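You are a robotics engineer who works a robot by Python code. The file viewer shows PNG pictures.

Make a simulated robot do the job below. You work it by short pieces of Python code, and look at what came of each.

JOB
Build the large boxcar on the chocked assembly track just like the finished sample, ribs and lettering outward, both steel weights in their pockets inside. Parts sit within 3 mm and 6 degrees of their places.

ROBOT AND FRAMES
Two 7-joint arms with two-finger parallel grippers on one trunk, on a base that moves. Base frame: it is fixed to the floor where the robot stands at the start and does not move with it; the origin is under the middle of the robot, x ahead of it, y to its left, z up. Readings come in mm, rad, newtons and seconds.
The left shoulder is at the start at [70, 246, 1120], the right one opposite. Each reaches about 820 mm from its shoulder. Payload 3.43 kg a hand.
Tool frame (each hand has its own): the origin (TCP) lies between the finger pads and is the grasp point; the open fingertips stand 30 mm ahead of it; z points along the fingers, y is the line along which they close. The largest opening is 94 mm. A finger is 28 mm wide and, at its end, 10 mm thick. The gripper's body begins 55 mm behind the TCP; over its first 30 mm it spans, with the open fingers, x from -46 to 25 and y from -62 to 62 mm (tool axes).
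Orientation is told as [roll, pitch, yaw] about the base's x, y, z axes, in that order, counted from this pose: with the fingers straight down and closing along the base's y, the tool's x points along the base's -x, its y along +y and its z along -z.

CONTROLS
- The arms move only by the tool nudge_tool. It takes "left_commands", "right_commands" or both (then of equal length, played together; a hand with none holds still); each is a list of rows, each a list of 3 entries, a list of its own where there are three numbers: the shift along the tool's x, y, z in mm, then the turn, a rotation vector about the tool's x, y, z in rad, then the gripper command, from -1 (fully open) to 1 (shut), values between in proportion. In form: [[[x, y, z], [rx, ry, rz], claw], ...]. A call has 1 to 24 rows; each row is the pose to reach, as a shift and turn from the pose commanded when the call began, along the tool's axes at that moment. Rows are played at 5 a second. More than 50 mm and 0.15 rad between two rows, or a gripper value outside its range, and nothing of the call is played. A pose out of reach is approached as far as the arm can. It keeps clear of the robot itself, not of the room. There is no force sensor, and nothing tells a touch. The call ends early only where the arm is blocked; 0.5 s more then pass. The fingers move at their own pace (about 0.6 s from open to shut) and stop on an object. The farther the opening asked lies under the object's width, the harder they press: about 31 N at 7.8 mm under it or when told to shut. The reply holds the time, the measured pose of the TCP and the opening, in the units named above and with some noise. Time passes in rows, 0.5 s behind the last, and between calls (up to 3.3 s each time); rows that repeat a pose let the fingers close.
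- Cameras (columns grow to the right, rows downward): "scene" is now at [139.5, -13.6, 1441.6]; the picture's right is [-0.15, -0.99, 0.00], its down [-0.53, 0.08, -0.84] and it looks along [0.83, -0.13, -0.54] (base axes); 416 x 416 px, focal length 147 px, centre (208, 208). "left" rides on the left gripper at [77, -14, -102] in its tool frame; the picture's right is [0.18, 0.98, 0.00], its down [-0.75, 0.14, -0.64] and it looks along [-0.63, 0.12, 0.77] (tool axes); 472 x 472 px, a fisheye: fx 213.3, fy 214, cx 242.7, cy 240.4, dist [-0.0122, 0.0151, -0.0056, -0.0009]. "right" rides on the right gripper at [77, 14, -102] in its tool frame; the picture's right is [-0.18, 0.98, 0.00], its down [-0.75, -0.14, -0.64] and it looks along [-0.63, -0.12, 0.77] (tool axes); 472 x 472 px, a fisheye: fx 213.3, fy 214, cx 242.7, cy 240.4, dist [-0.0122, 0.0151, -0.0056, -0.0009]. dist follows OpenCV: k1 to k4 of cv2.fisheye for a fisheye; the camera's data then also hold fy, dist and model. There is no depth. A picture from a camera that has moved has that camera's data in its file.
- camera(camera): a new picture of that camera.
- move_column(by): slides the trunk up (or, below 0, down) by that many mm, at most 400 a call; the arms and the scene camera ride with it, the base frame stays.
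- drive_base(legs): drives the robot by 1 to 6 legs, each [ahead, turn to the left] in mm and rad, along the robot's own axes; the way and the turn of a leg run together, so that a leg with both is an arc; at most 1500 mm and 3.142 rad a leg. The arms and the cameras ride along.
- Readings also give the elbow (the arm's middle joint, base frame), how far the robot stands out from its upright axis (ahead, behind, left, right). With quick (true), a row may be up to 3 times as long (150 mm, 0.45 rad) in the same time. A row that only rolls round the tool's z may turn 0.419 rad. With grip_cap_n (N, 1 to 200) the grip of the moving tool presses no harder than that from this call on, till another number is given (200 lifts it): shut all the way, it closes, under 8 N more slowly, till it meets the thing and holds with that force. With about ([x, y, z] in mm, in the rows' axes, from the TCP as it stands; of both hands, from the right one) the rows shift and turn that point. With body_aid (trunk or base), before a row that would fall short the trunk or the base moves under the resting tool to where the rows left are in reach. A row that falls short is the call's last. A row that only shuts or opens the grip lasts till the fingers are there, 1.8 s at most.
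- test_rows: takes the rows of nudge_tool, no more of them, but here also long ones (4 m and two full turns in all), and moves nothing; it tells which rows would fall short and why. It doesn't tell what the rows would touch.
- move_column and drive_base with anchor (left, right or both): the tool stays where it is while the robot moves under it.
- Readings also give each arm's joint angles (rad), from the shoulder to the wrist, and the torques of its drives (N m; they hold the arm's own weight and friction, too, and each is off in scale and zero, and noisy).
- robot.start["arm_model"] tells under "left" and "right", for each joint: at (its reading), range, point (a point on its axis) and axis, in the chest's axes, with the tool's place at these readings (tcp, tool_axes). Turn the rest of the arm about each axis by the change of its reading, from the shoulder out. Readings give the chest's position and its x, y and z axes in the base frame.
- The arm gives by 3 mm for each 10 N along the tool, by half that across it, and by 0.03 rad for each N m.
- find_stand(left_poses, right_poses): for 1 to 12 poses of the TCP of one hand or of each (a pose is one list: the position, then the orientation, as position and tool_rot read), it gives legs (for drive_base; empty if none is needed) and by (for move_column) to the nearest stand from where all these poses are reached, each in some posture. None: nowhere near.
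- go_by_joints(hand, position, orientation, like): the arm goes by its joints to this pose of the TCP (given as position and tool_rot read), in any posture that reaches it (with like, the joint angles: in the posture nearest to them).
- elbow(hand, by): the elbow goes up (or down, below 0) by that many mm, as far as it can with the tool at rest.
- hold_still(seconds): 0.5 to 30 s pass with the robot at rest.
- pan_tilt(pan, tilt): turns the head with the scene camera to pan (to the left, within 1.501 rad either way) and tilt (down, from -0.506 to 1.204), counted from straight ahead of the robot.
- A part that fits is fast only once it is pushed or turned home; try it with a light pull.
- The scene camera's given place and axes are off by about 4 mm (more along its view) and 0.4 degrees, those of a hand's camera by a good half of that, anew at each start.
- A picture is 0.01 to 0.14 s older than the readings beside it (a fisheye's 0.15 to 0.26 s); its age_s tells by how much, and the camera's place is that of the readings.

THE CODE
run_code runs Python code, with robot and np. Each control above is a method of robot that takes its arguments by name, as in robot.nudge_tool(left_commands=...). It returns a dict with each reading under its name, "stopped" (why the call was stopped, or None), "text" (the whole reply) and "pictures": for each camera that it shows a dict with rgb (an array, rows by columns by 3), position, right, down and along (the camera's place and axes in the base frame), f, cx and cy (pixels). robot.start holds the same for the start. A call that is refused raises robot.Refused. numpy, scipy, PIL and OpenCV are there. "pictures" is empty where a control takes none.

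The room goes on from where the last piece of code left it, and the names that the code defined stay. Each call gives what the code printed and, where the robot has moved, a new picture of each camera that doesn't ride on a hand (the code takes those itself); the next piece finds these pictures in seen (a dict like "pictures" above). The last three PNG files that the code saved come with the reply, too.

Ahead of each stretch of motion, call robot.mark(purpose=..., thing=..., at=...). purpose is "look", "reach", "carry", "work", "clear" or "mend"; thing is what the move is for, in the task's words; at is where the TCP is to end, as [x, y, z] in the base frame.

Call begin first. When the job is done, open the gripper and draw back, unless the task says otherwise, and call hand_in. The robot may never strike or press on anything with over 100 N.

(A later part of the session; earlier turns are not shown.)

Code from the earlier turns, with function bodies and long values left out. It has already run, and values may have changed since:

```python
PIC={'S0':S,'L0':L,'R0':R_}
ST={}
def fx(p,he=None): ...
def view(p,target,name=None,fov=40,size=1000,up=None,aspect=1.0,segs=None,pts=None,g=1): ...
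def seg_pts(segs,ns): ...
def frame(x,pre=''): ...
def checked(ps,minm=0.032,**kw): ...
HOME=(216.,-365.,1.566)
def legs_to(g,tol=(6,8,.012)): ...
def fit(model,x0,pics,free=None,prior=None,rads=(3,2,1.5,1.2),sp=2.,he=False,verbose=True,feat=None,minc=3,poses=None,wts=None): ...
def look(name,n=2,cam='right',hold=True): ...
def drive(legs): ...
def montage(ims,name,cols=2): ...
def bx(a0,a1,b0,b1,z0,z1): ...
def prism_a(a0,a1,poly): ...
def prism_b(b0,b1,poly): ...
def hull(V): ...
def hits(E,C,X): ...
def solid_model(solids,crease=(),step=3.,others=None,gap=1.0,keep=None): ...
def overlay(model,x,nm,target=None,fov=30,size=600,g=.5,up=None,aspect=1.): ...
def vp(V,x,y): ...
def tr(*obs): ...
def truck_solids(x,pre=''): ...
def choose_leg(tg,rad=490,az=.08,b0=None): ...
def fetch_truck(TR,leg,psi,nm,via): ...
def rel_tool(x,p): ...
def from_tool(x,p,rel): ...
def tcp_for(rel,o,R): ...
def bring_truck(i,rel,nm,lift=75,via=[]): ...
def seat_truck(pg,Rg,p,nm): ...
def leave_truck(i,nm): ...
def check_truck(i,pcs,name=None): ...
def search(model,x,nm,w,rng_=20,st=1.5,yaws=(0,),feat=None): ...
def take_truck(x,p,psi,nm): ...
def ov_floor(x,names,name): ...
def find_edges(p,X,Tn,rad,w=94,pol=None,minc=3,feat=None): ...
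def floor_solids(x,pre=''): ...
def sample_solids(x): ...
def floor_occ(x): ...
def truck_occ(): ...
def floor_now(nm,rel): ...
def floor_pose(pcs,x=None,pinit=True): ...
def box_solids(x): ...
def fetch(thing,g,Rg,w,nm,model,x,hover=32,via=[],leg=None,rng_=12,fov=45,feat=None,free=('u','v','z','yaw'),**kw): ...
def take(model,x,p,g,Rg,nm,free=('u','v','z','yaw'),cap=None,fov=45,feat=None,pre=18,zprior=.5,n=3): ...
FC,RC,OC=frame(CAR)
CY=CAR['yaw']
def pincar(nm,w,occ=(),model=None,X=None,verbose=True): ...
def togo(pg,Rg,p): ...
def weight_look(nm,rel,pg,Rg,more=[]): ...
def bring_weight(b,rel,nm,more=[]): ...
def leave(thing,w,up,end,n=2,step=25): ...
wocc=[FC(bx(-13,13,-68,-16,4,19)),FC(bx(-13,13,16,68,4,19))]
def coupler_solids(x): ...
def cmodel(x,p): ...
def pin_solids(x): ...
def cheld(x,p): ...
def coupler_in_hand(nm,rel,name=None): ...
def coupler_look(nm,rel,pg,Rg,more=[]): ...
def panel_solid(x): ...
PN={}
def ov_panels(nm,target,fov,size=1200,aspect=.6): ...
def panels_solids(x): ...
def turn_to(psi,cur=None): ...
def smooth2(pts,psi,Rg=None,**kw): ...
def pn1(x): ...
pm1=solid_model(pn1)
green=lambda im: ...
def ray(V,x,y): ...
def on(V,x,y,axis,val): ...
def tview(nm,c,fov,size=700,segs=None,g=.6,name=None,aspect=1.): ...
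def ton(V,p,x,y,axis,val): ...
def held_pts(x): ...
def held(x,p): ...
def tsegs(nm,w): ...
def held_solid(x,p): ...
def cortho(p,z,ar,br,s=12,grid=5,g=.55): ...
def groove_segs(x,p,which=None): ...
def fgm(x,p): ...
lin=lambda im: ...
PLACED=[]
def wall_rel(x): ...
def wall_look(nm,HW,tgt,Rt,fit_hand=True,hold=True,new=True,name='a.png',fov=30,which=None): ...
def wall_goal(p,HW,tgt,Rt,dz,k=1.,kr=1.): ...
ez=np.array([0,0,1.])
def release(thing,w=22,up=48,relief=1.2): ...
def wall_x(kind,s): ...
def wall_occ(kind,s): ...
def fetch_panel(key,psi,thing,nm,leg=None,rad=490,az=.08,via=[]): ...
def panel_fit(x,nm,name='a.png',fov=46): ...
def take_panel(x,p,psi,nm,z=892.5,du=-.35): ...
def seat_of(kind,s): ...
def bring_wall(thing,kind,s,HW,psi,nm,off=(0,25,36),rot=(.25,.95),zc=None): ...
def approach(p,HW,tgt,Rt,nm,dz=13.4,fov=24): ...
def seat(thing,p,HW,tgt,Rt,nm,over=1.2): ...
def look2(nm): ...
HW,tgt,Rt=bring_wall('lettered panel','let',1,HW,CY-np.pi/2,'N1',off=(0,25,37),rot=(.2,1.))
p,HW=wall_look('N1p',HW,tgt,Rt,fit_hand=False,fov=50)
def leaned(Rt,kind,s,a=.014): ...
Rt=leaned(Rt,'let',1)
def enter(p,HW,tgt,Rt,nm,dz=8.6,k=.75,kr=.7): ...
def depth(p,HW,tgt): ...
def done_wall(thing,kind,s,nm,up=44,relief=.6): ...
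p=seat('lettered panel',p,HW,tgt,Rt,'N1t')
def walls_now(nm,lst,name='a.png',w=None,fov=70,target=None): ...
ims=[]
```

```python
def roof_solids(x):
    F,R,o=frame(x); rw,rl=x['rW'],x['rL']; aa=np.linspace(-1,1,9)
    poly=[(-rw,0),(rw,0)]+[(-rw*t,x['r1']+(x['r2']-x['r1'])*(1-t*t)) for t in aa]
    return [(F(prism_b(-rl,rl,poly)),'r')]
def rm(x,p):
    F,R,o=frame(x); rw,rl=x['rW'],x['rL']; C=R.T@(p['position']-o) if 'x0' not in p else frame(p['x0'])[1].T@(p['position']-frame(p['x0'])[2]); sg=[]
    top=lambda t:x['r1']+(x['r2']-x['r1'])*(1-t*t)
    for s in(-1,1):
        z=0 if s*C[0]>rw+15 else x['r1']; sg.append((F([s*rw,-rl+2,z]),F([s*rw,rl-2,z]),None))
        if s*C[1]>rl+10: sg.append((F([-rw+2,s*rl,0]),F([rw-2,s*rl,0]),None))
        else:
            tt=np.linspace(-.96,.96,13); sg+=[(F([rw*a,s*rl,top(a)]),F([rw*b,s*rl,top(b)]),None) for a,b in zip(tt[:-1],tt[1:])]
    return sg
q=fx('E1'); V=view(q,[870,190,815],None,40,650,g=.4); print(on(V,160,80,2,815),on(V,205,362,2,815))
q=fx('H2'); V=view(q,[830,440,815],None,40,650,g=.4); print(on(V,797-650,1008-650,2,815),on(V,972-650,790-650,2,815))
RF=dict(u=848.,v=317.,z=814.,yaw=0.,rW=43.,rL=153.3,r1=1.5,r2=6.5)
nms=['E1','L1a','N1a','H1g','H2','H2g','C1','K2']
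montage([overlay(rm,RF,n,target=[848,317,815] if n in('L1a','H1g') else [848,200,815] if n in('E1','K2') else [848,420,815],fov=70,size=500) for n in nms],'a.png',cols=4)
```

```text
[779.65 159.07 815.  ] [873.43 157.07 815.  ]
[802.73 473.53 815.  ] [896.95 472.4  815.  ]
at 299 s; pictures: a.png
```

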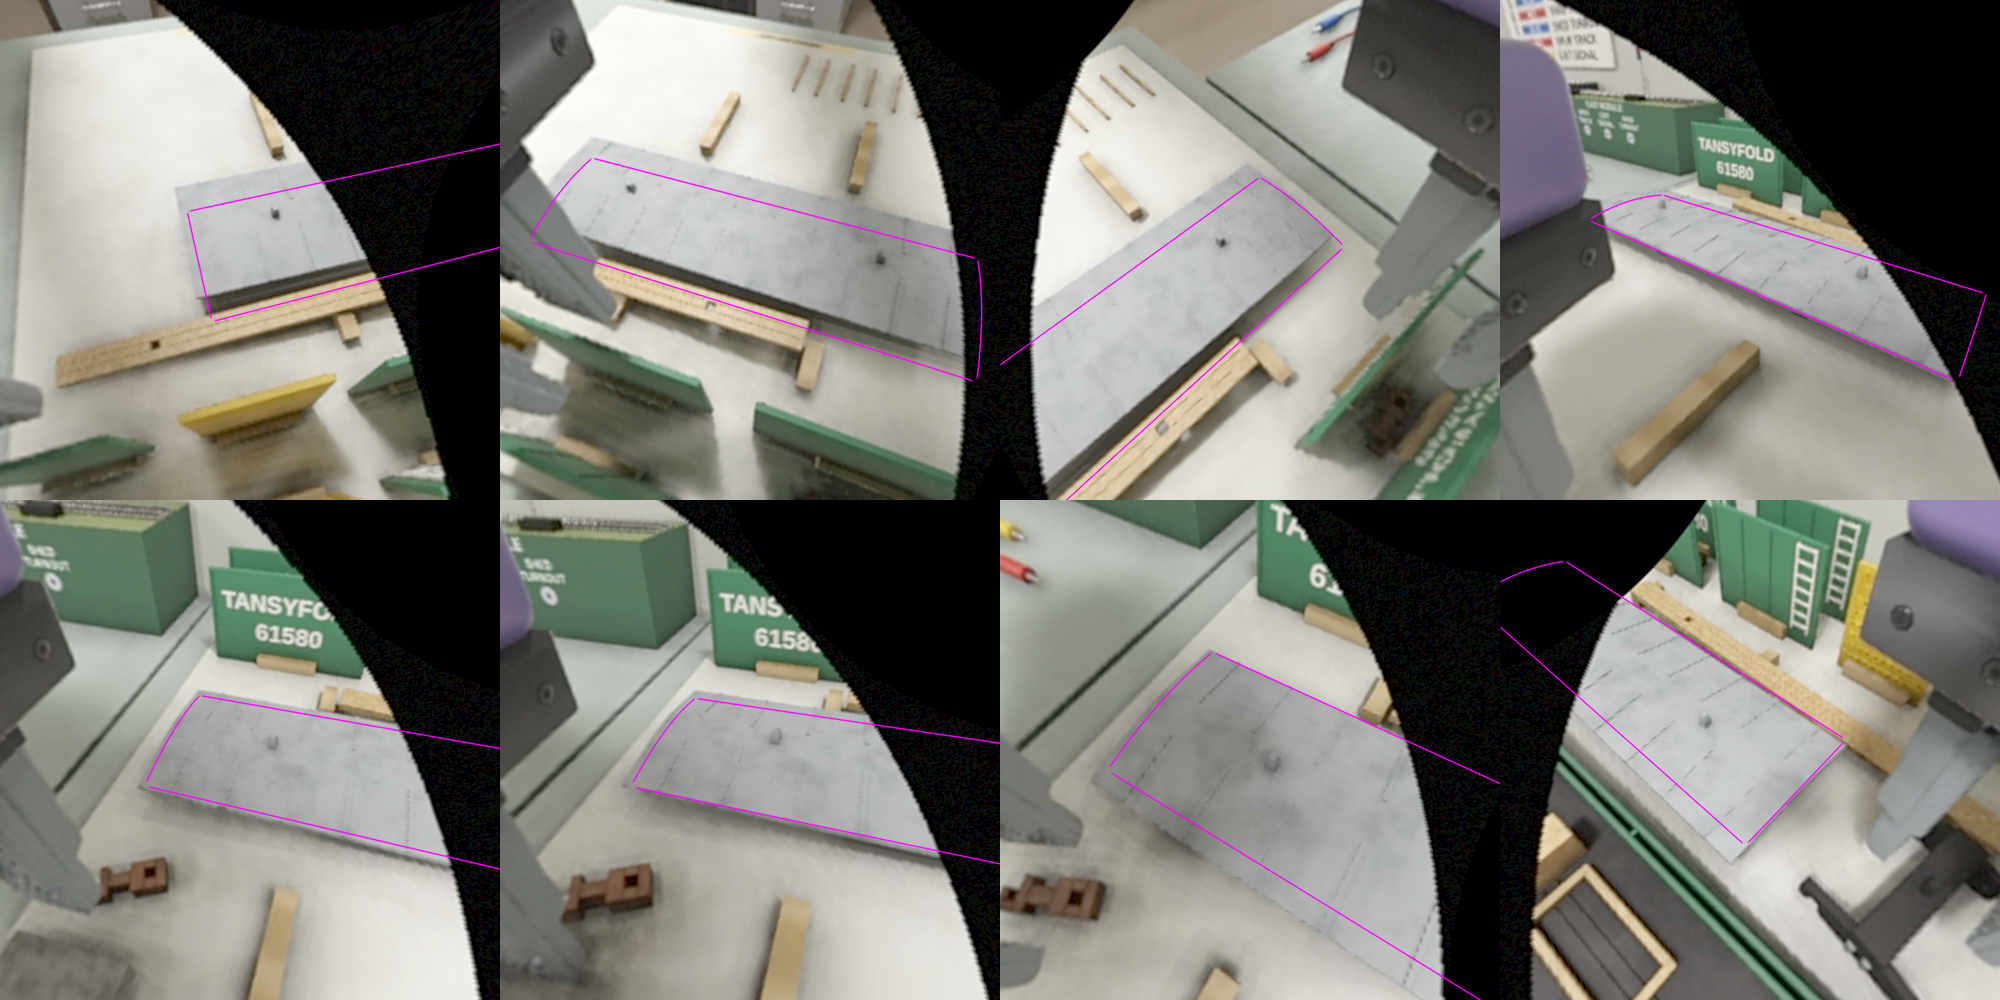

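```python
VE=view(fx('E1'),[870,190,815],None,40,650); VK=view(fx('K2'),[850,170,815],None,40,650); VR=view(fx('R3'),[850,170,815],None,24,650); VH=view(fx('H2'),[830,440,815],None,40,650); VC=view(fx('C1'),[830,440,815],None,50,650)
VN=view(fx('N1a'),[848,420,815],None,70,500)
c1=tr(vp(VE,160,80),vp(VK,215,560),vp(VR,90,345)); c2=tr(vp(VE,205,362),vp(VK,437,217)); g1=tr(vp(VE,410,160),vp(VK,78,222),vp(VR,222,157))
c3=tr(vp(VH,147,358),vp(VC,138,313),vp(VN,252,165)); c4=tr(vp(VH,322,140),vp(VC,415,130),vp(VN,337,232)); g2=tr(vp(VH,488,292),vp(VC,472,372),vp(VN,222,243))
cen=(c1+c2+c3+c4)/4; d=(c3+c4-c1-c2)/2; RF.update(u=cen[0],v=cen[1],z=cen[2]-1.5,yaw=float(np.arctan2(-d[0],d[1]))); print(RF)
RF=fit(rm,RF,[(n,PIC[n]['w']) for n in nms],free=['u','v','z','yaw','rW','rL','r1','r2'],rads=(4,2.5,1.5,1.2),sp=3,poses=(1.,.003),prior={'r1':.5,'r2':1})
montage([overlay(rm,RF,n,target=[840,317,815] if n in('L1a','H1g') else [835,200,815] if n in('E1','K2') else [845,420,815],fov=70,size=500) for n in nms],'a.png',cols=4)
```

```text
Traceback (most recent call last):
  File "code164", line 3, in <module>
    c1=tr(vp(VE,160,80),vp(VK,215,560),vp(VR,90,345)); c2=tr(vp(VE,205,362),vp(VK,437,217)); g1=tr(vp(VE,410,160),vp(VK,78,222),vp(VR,222,157))
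  File "code63", line 53, in tr
    X,r=tri(list(obs)); print(X,np.round(np.array(r),1).tolist()); return X
        ~~~^^^^^^^^^^^
  File "code2", line 25, in tri
    d=ray(p,u,v); M=np.eye(3)-np.outer(d,d); A+=M; b+=M@p['position']
                    ~~~~~~~~~^~~~~~~~~~~~~~
ValueError: operands could not be broadcast together with shapes (3,3) (6,6)
at 299 s; pictures: none, as the robot has not moved
```

```python
import linecache,ast,collections
defs=collections.defaultdict(list); SRC={}
for i in range(0,170):
    L_=linecache.getlines('code%d'%i)
    if not L_: continue
    try: t_=ast.parse(''.join(L_))
    except Exception: continue
    for n_ in t_.body:
        if isinstance(n_,ast.FunctionDef): defs[n_.name].append(i); SRC[n_.name,i]=ast.get_source_segment(''.join(L_),n_)
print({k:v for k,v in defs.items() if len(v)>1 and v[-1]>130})
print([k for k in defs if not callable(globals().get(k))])
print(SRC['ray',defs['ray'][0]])
vray=ray
exec(SRC['ray',defs['ray'][-2]])
def on(V,x,y,axis,val):
    C,d=vray(V,x,y); return C+d*(val-C[axis])/d[axis]
def ton(V,p,x,y,axis,val):
    C,d=vray(V,x,y); C=p['Rt'].T@(C-p['pt']); d=p['Rt'].T@d; return C+d*(val-C[axis])/d[axis]
```

```text
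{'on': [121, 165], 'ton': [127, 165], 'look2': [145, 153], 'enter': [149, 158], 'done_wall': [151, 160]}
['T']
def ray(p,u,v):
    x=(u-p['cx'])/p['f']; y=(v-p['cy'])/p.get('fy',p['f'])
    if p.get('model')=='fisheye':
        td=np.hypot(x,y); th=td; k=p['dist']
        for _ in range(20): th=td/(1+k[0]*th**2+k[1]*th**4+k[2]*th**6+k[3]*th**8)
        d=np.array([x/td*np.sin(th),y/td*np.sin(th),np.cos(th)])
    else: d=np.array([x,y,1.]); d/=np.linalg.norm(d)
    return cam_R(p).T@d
at 299 s; pictures: none, as the robot has not moved
```

```python
c1=tr(vp(VE,160,80),vp(VK,215,560),vp(VR,90,345)); c2=tr(vp(VE,205,362),vp(VK,437,217)); g1=tr(vp(VE,410,160),vp(VK,78,222),vp(VR,222,157))
c3=tr(vp(VH,147,358),vp(VC,138,313),vp(VN,252,165)); c4=tr(vp(VH,322,140),vp(VC,415,130),vp(VN,337,232)); g2=tr(vp(VH,488,292),vp(VC,472,372),vp(VN,222,243))
cen=(c1+c2+c3+c4)/4; d=(c3+c4-c1-c2)/2; RF.update(u=cen[0],v=cen[1],z=cen[2]-1.5,yaw=float(np.arctan2(-d[0],d[1]))); print(RF)
RF=fit(rm,RF,[(n,PIC[n]['w']) for n in nms],free=['u','v','z','yaw','rW','rL','r1','r2'],rads=(4,2.5,1.5,1.2),sp=3,poses=(1.,.003),prior={'r1':.5,'r2':1})
montage([overlay(rm,RF,n,target=[840,317,815] if n in('L1a','H1g') else [835,200,815] if n in('E1','K2') else [845,420,815],fov=70,size=500) for n in nms],'a.png',cols=4)
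```

```text
[790.7  159.36 828.24] [[-0.0, 0.3], [0.1, -1.3], [-0.4, -0.4]]
[878.96 158.   828.35] [[-0.1, -0.2], [-0.2, 0.1]]
[835.08 221.2  834.87] [[-1.7, 0.2], [0.1, -1.1], [-0.4, -1.3]]
[796.79 468.38 823.3 ] [[0.4, -0.3], [-1.1, 1.4], [0.1, -0.9]]
[883.08 466.42 826.59] [[0.1, 0.6], [-0.4, 1.5], [-0.2, -1.7]]
[839.27 403.93 833.24] [[0.1, -0.5], [-0.1, -0.5], [0.1, 0.7]]
{'u': np.float64(837.3821734170733), 'v': np.float64(313.0438215607964), 'z': np.float64(825.1180722862704), 'yaw': -0.016531744909438987, 'rW': 43.0, 'rL': 153.3, 'r1': 1.5, 'r2': 6.5}
u=837.60(0.41) v=312.78(0.51) z=825.89(0.66) yaw=-0.0126(0.0014) rW=43.68(0.18) rL=153.21(0.54) r1=1.25(0.37) r2=6.23(0.54)
  n [82, 160, 139, 111, 107, 94, 97, 120] med|r| [0.08, 0.09, 0.12, 0.09, 0.08, 0.1, 0.11, 0.13]
[[ 0.31  1.01 -0.96  1.47 -2.49 -1.07]
 [-0.14 -0.74 -0.08 -3.01 -0.67  0.9 ]
 [ 0.41  0.5   0.41  1.49 -0.25 -0.16]
 [-0.38  0.   -0.07  0.98 -0.28 -0.34]
 [-0.1  -0.28 -0.19  0.62  0.25 -1.47]
 [-0.4  -0.34  0.12  0.07 -0.95 -0.46]
 [ 0.24  0.12  0.18  0.19 -0.61  0.12]
 [ 0.06 -0.27  0.59 -0.86 -0.84  0.75]]
at 299 s; pictures: a.png
```

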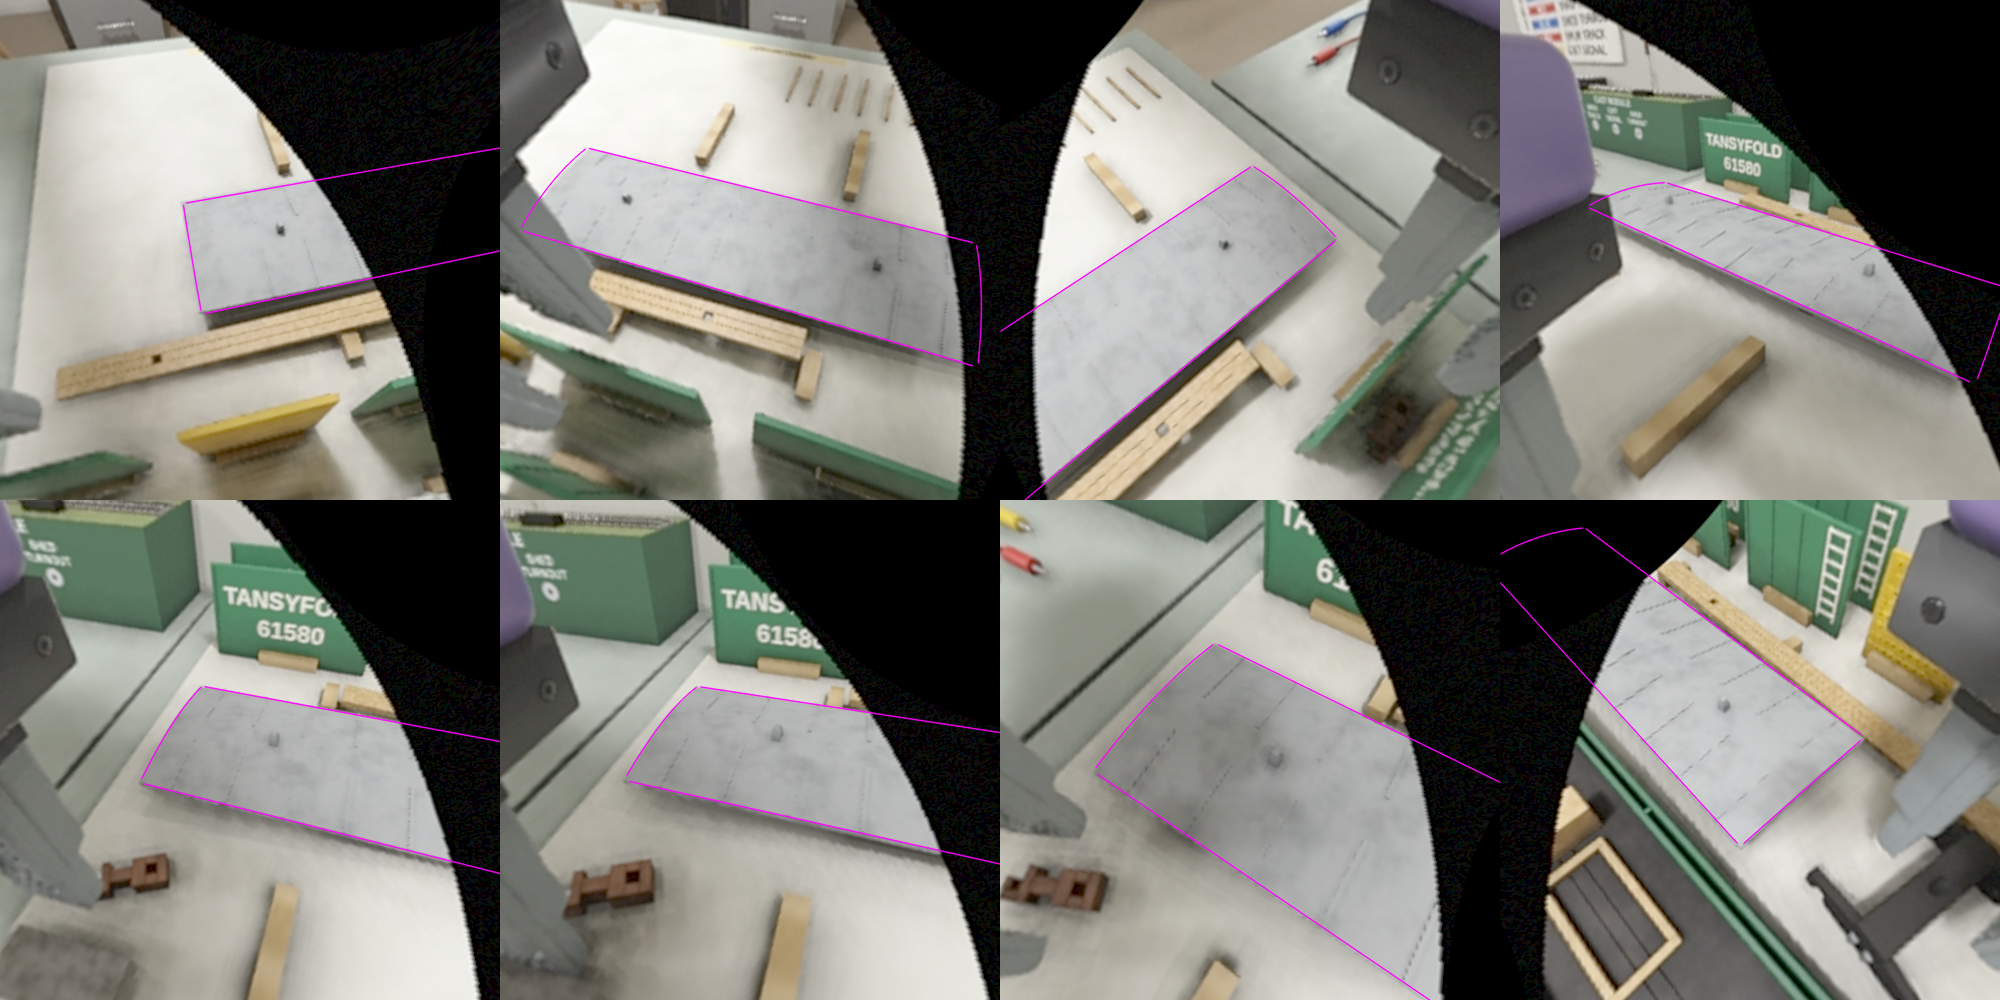

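```python
PN['doorf'].update(u=950.,v=177.)
x,p=fetch_panel('doorf',-np.pi/2,'door','D1a')
x=panel_fit(x,'D1a',fov=40)
```

```text
leg [390.0, 0.05] radius 494 az 0.09
base [215.647, 28.834, 1.613] planned [215.503, 33.485, 1.608] legs [[390.0, 0.05]] tcp [ 971.58 -132.87  983.7 ]
t 303.2 tcp [948.9  178.24 934.7 ] err [ 0.4   1.24 -1.3 ] rot err(mrad) [-8.04 -3.91  2.81] open 21.7 q [-0.19  2.19  1.75  1.47  0.27 -0.82  1.9 ] chest [ 215.34   33.55 1217.5 ]
D1a tcp [949.1  178.33 935.52] rpy [    3.3     -7.58 -1578.5 ] off cmd [ 0.6   1.33 -0.48] [-7.61 -3.22  4.31] blend [-0.2  -0.1  -0.12] w 21.7
search [412.51   0.    -3.     0.  ]
u=950.62(0.20) v=174.35(0.55) yaw=-0.0126(0.0032) ry=-0.0386(0.0029)
  n [132] med|r| [0.13]
at 304 s; pictures: scene, a.png
```

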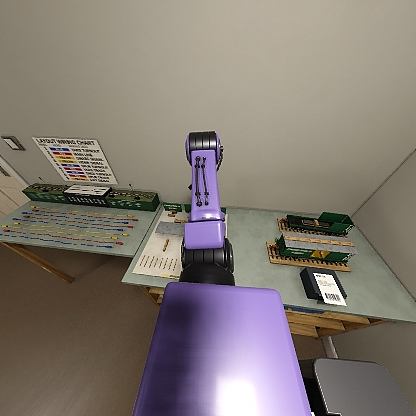

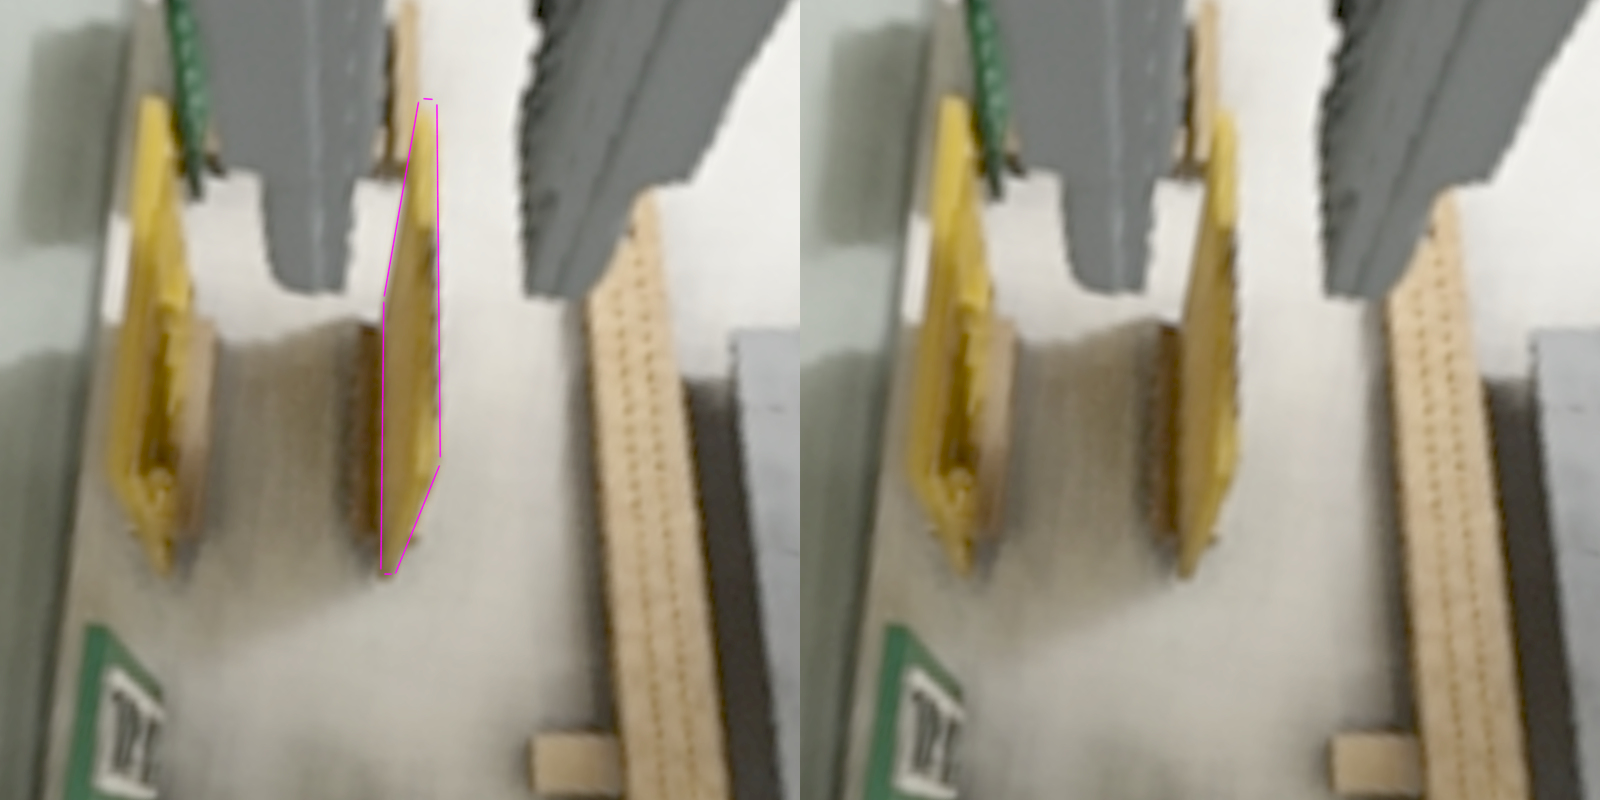

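```python
c=[x['u'],x['v'],850]+p['Rt'][:,0]*10; V=view(p,c,'a.png',30,1200,up=-p['Rt'][:,0],g=.8); V0=view(p,c,None,40,800,up=-p['Rt'][:,0])
for nm,(bn,tn,tf) in {'front':((386,578),(428,468),(426,111)),'back':((168,575),(118,478),(152,96))}.items():
    B=on(V0,*bn,2,806.8); T_=on(V0,*tn,1,B[1]); print(nm,B,T_,'with top 881.2',on(V0,*tn,2,881.2),on(V0,*tf,2,881.2))
```

```text
front [951.45 207.37 806.8 ] [948.5  207.37 881.3 ] with top 881.2 [948.5  207.34 881.2 ] [947.73 144.65 881.2 ]
back [996.62 206.92 806.8 ] [994.73 206.92 873.65] with top 881.2 [993.16 209.28 881.2 ] [993.21 143.12 881.2 ]
at 304 s; pictures: a.png
```

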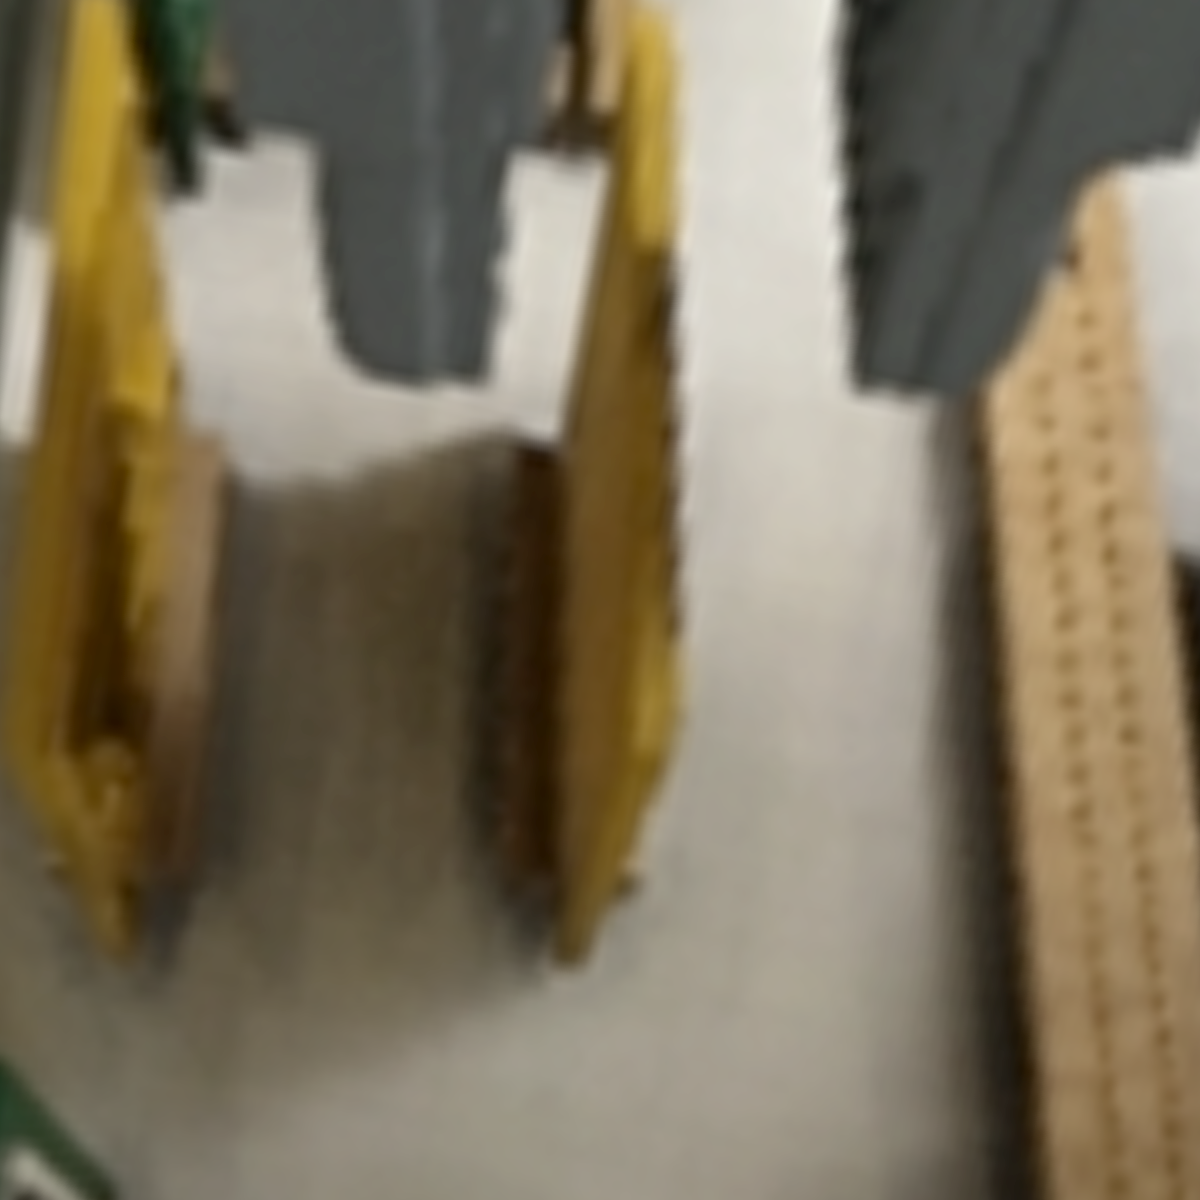

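```python
x['v']=175.4; x['u']=950.9
HW,p=take_panel(x,p,-np.pi/2,'D1g',du=-.2)
assert 1<p['w']<5
HW.update(y0=-.6,hrx=.003,hyaw=.003)
HW,tgt,Rt=bring_wall('door','door',-1,HW,CY-np.pi/2,'D1',off=(0,28,37))
```

```text
t 305.8 tcp [951.04 174.65 891.3 ] err [ 0.34 -0.75 -1.2 ] rot err(mrad) [-0.06 -5.   -0.58] open 2.1 q [-0.22  2.08  1.77  1.41  0.27 -0.75  1.86] chest [ 215.39   33.25 1217.2 ]
D1g tcp [950.96 175.16 891.91] rpy [    6.27     1.34 -1585.04] off cmd [ 0.26 -0.24 -0.59] [ 1.26 -6.29 -1.63] blend [ 0.08 -0.51 -0.01] w 2.1
z0 85.10584016160601
{'x0': np.float64(32.324616099710035), 'y0': 0.0, 'z0': np.float64(85.10584016160601), 'hrx': 0.0, 'hry': -0.001339492607838238, 'hyaw': 0.0, 'ha': 1.5, 'h': 74.4, 'hb': 32.199999999999996, 'vis': 37.199999999999996}
carry pose [902.08 -25.16 977.63] -1.6160305514030748
t 307.8 tcp [901.28 -25.62 976.3 ] err [-0.79 -0.46 -1.33] rot err(mrad) [-4.17 -3.82  4.04] open 2.1 q [ 0.23  2.38  1.11  1.66  0.36 -0.81  1.42] chest [ 214.91   33.07 1219.8 ]
D1c tcp [901.95 -25.62 976.54] rpy [    3.63    -2.88 -1613.34] off cmd [-0.13 -0.46 -1.09] [-3.03 -3.5   2.7 ] blend [-0.67 -0.    0.36] w 2.1
x0=32.68(0.23) y0=-0.5899(0.1143) hrx=0.0047(0.0023) hyaw=0.0055(0.0049)
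  n [164] med|r| [0.16]
at 308 s; pictures: scene, a.png, b.png
```

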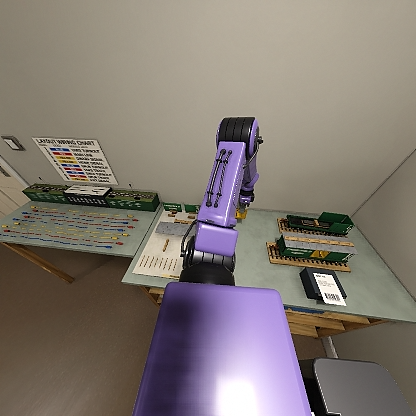

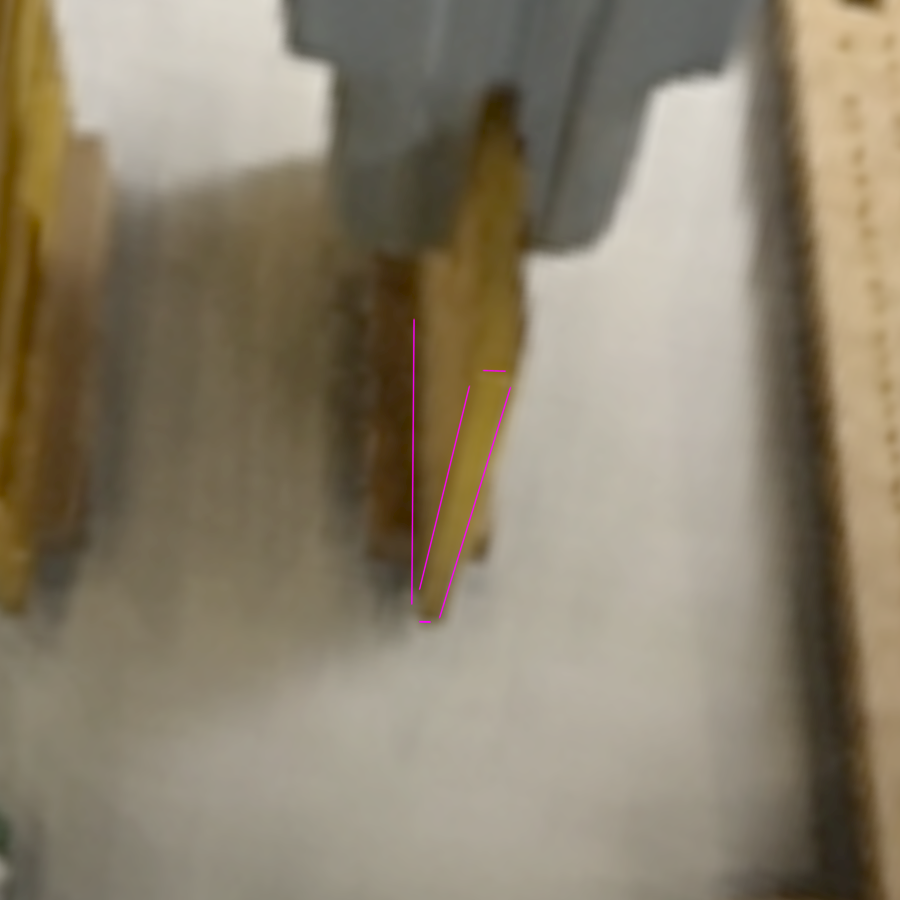

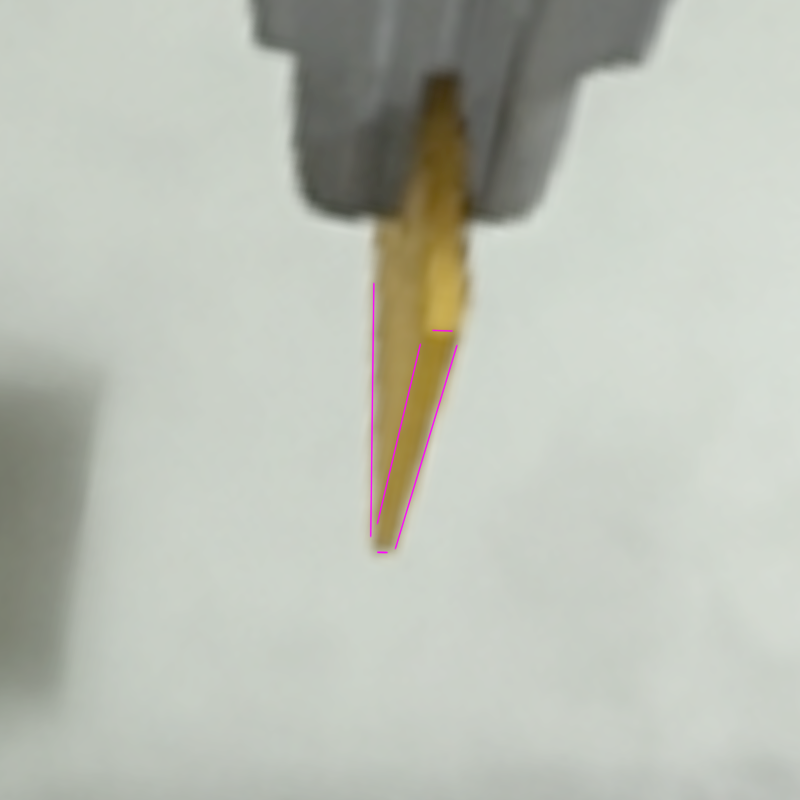

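```python
drive(legs_to(np.array(HOME)))
p,HW=wall_look('D1p',HW,tgt,Rt,fit_hand=False,fov=50)
```

```text
base [221.154, -362.193, 1.559] planned [221.336, -364.847, 1.562] legs [[-398.011, -0.05]] tcp [ 903.81 -456.14  977.2 ]
D1p tcp [ 904.78 -456.52  976.02] rpy [    3.51    -3.74 -1665.04] off cmd [ 0.81 -0.18 -1.35] [-2.8  -2.97  3.67] blend [-0.43  0.78  0.18] w 2.1
u=934.40(0.09) v=-471.68(0.08) z=851.54(0.20) yaw=-0.0932(0.0010)
  n [541] med|r| [0.15]
near tip [-31.17  44.7   39.25] far tip [-31.58 -19.69  39.57] top mid [-31.29  12.88 113.81] | bottom centre - seat [ 6.87 26.01 35.51]
at 311 s; pictures: scene, a.png
```

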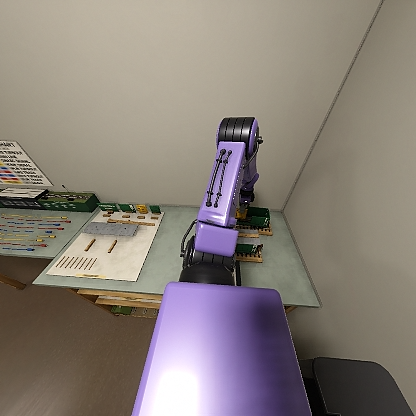

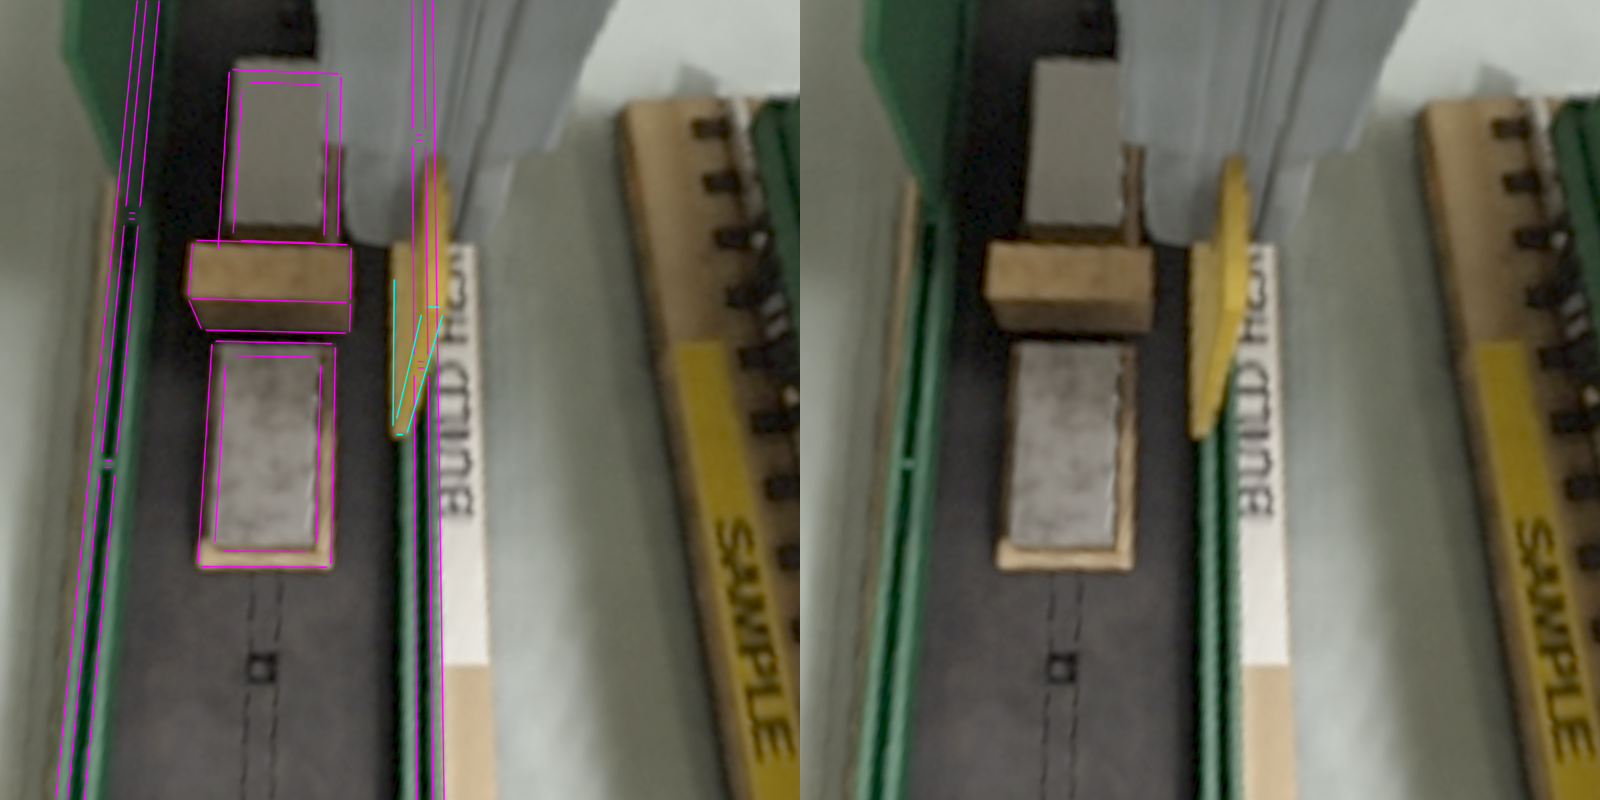

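```python
Rt=leaned(Rt,'door',-1,-.016)
p=approach(p,HW,tgt+[0,-.3,0],Rt,'D1q')
```

```text
move [ -5.61 -26.73 -22.13] turn [ 5.12 14.86  6.43]
t 312.2 tcp [ 895.84 -483.31  953.9 ] err [-0.1  -0.85 -1.34] rot err(mrad) [-2.23 -4.42  8.27] open 2.1 q [ 0.33  2.33  1.    1.62  0.36 -0.8   1.34] chest [ 221.86 -362.78 1219.  ]
D1q tcp [ 896.28 -483.06  953.78] rpy [   -7.25     4.62 -1656.38] off cmd [ 0.34 -0.61 -1.46] [ 0.13 -7.38  5.87] blend [-0.56 -0.17  0.62] w 2.1
u=934.61(0.09) v=-473.17(0.11) z=851.94(0.22) yaw=-0.0951(0.0011)
  n [433] med|r| [0.16]
near tip [-38.74  19.58  16.89] far tip [-38.48 -44.82  16.69] top mid [-37.72 -12.86  91.18] | bottom centre - seat [-0.36  1.18 12.89]
at 313 s; pictures: scene, a.png
```

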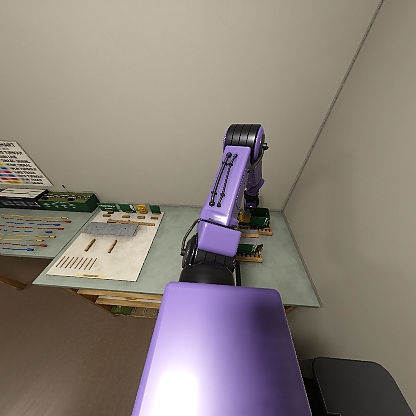

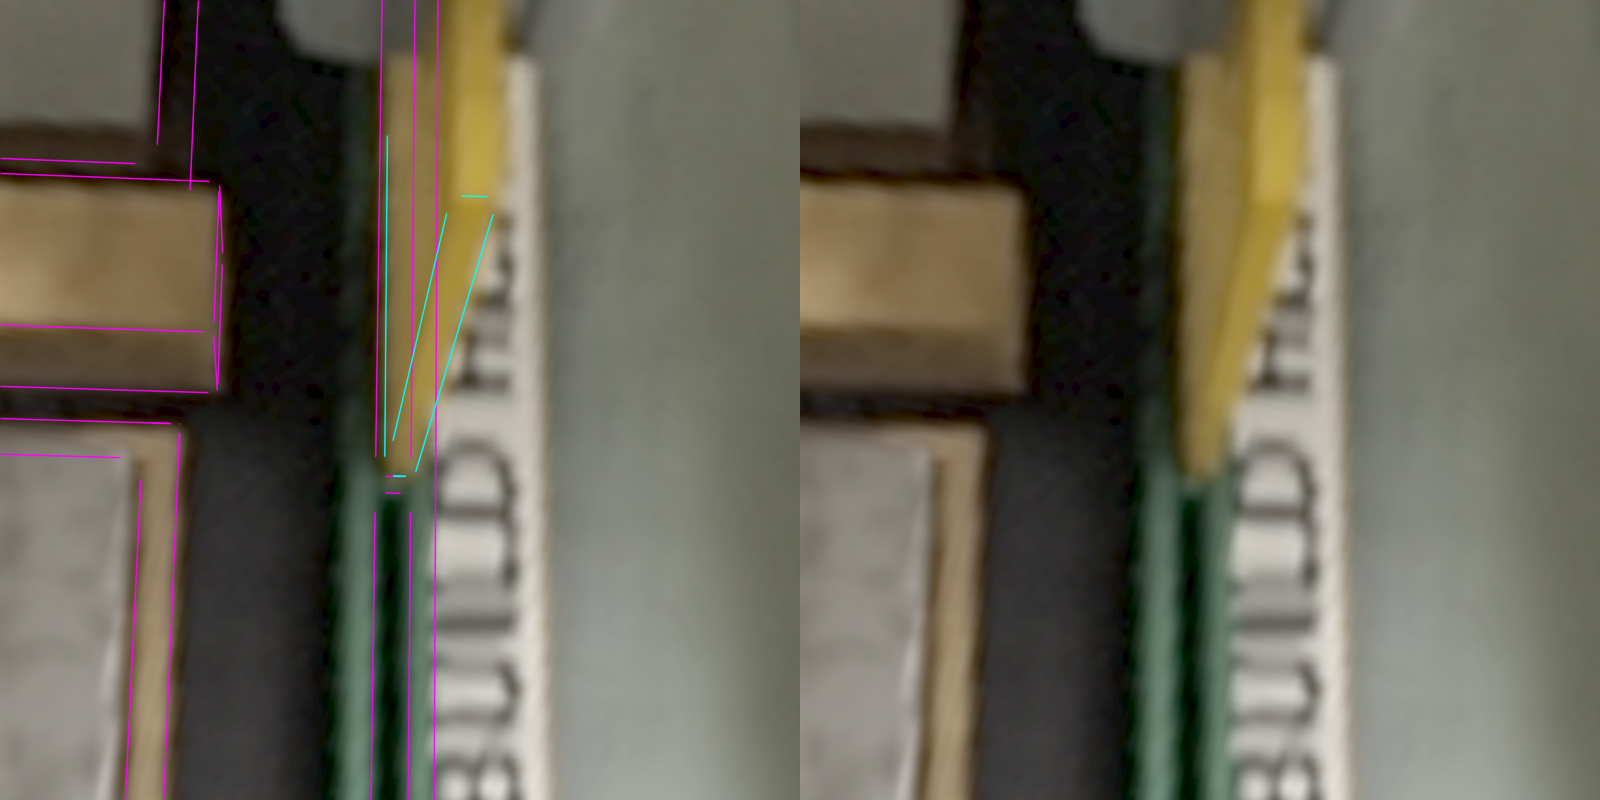

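```python
p=enter(p,HW,tgt+[0,-.3,0],Rt,'D1r',k=1.,kr=0)
```

```text
[-4.72, 19.31, -0.71, -3.55, 0.1, -0.05, 0.05]
move [ 0.36 -1.18 -4.29] turn [0. 0. 0.]
t 313.6 tcp [ 896.69 -485.29  951.  ] err [ 0.5  -1.63  0.05] rot err(mrad) [-2.23 -4.41  6.27] open 2.1 q [ 0.34  2.33  0.99  1.61  0.36 -0.79  1.34] chest [ 221.68 -362.91 1219.  ]
D1r tcp [ 896.4  -484.96  950.49] rpy [   -8.44     3.2  -1657.14] off cmd [ 0.21 -1.3  -0.46] [-1.18 -6.08  5.13] blend [ 0.15 -0.15  0.91] w 2.1
u=934.05(0.09) v=-473.27(0.11) z=852.00(0.22) yaw=-0.0949(0.0011)
  n [419] med|r| [0.16]
near tip [-37.96  17.74  13.5 ] far tip [-37.76 -46.66  13.38] top mid [-36.88 -14.59  87.84] | bottom centre - seat [ 0.39 -0.66  9.54]
[-5.0, 18.93, -0.63, -3.43, 0.07, -0.08, 0.04]
at 314 s; pictures: scene, a.png
```

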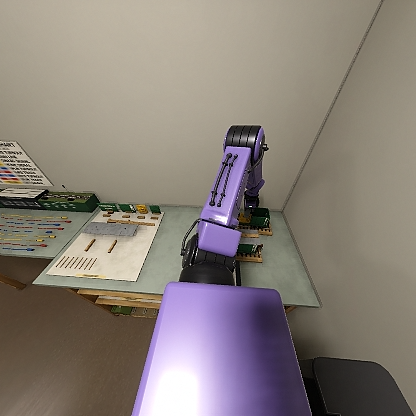

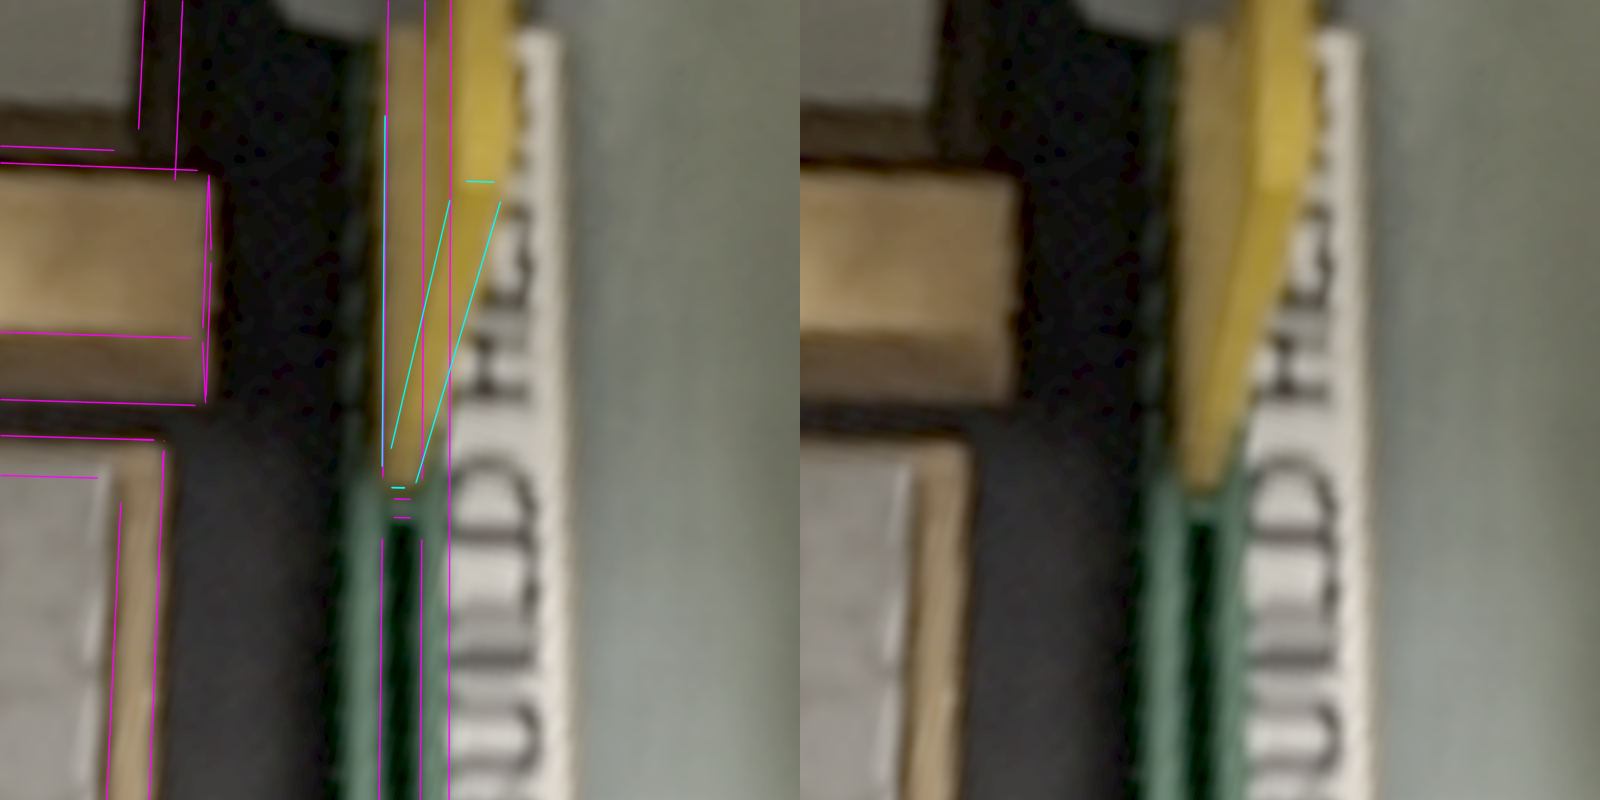

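```python
pg,Rg=wall_goal(p,HW,tgt+[0,-.3,0],Rt,6.7,k=.9,kr=0)
checked([(pg+2.6*ez,Rg,1.),(pg,Rg,1.)])
p=wall_look('D1s',HW,tgt,Rt,fit_hand=False,fov=22)[0]; print(ST['right_joint torques'])
```

```text
move [-0.36  0.6  -2.84] turn [0. 0. 0.]
t 314.9 tcp [ 896.01 -484.29  947.7 ] err [ 0.12 -1.26 -0.41] rot err(mrad) [-4.22 -4.24  6.28] open 2.1 q [ 0.34  2.32  0.99  1.61  0.36 -0.79  1.34] chest [ 220.87 -363.46 1219.1 ]
D1s tcp [ 895.88 -483.96  948.97] rpy [   -9.73     1.25 -1657.32] off cmd [-0.01 -0.92  0.86] [-3.   -4.62  4.95] blend [ 0.23 -0.32 -0.77] w 2.1
u=933.85(0.08) v=-472.93(0.11) z=852.32(0.22) yaw=-0.0945(0.0010)
  n [409] med|r| [0.15]
near tip [-38.44  18.21  11.6 ] far tip [-38.28 -46.19  11.61] top mid [-37.29 -13.97  85.99] | bottom centre - seat [-0.11 -0.49  7.7 ]
[-4.72, 18.27, -0.07, -3.48, 0.24, 0.01, -0.01]
at 315 s; pictures: scene, a.png
```

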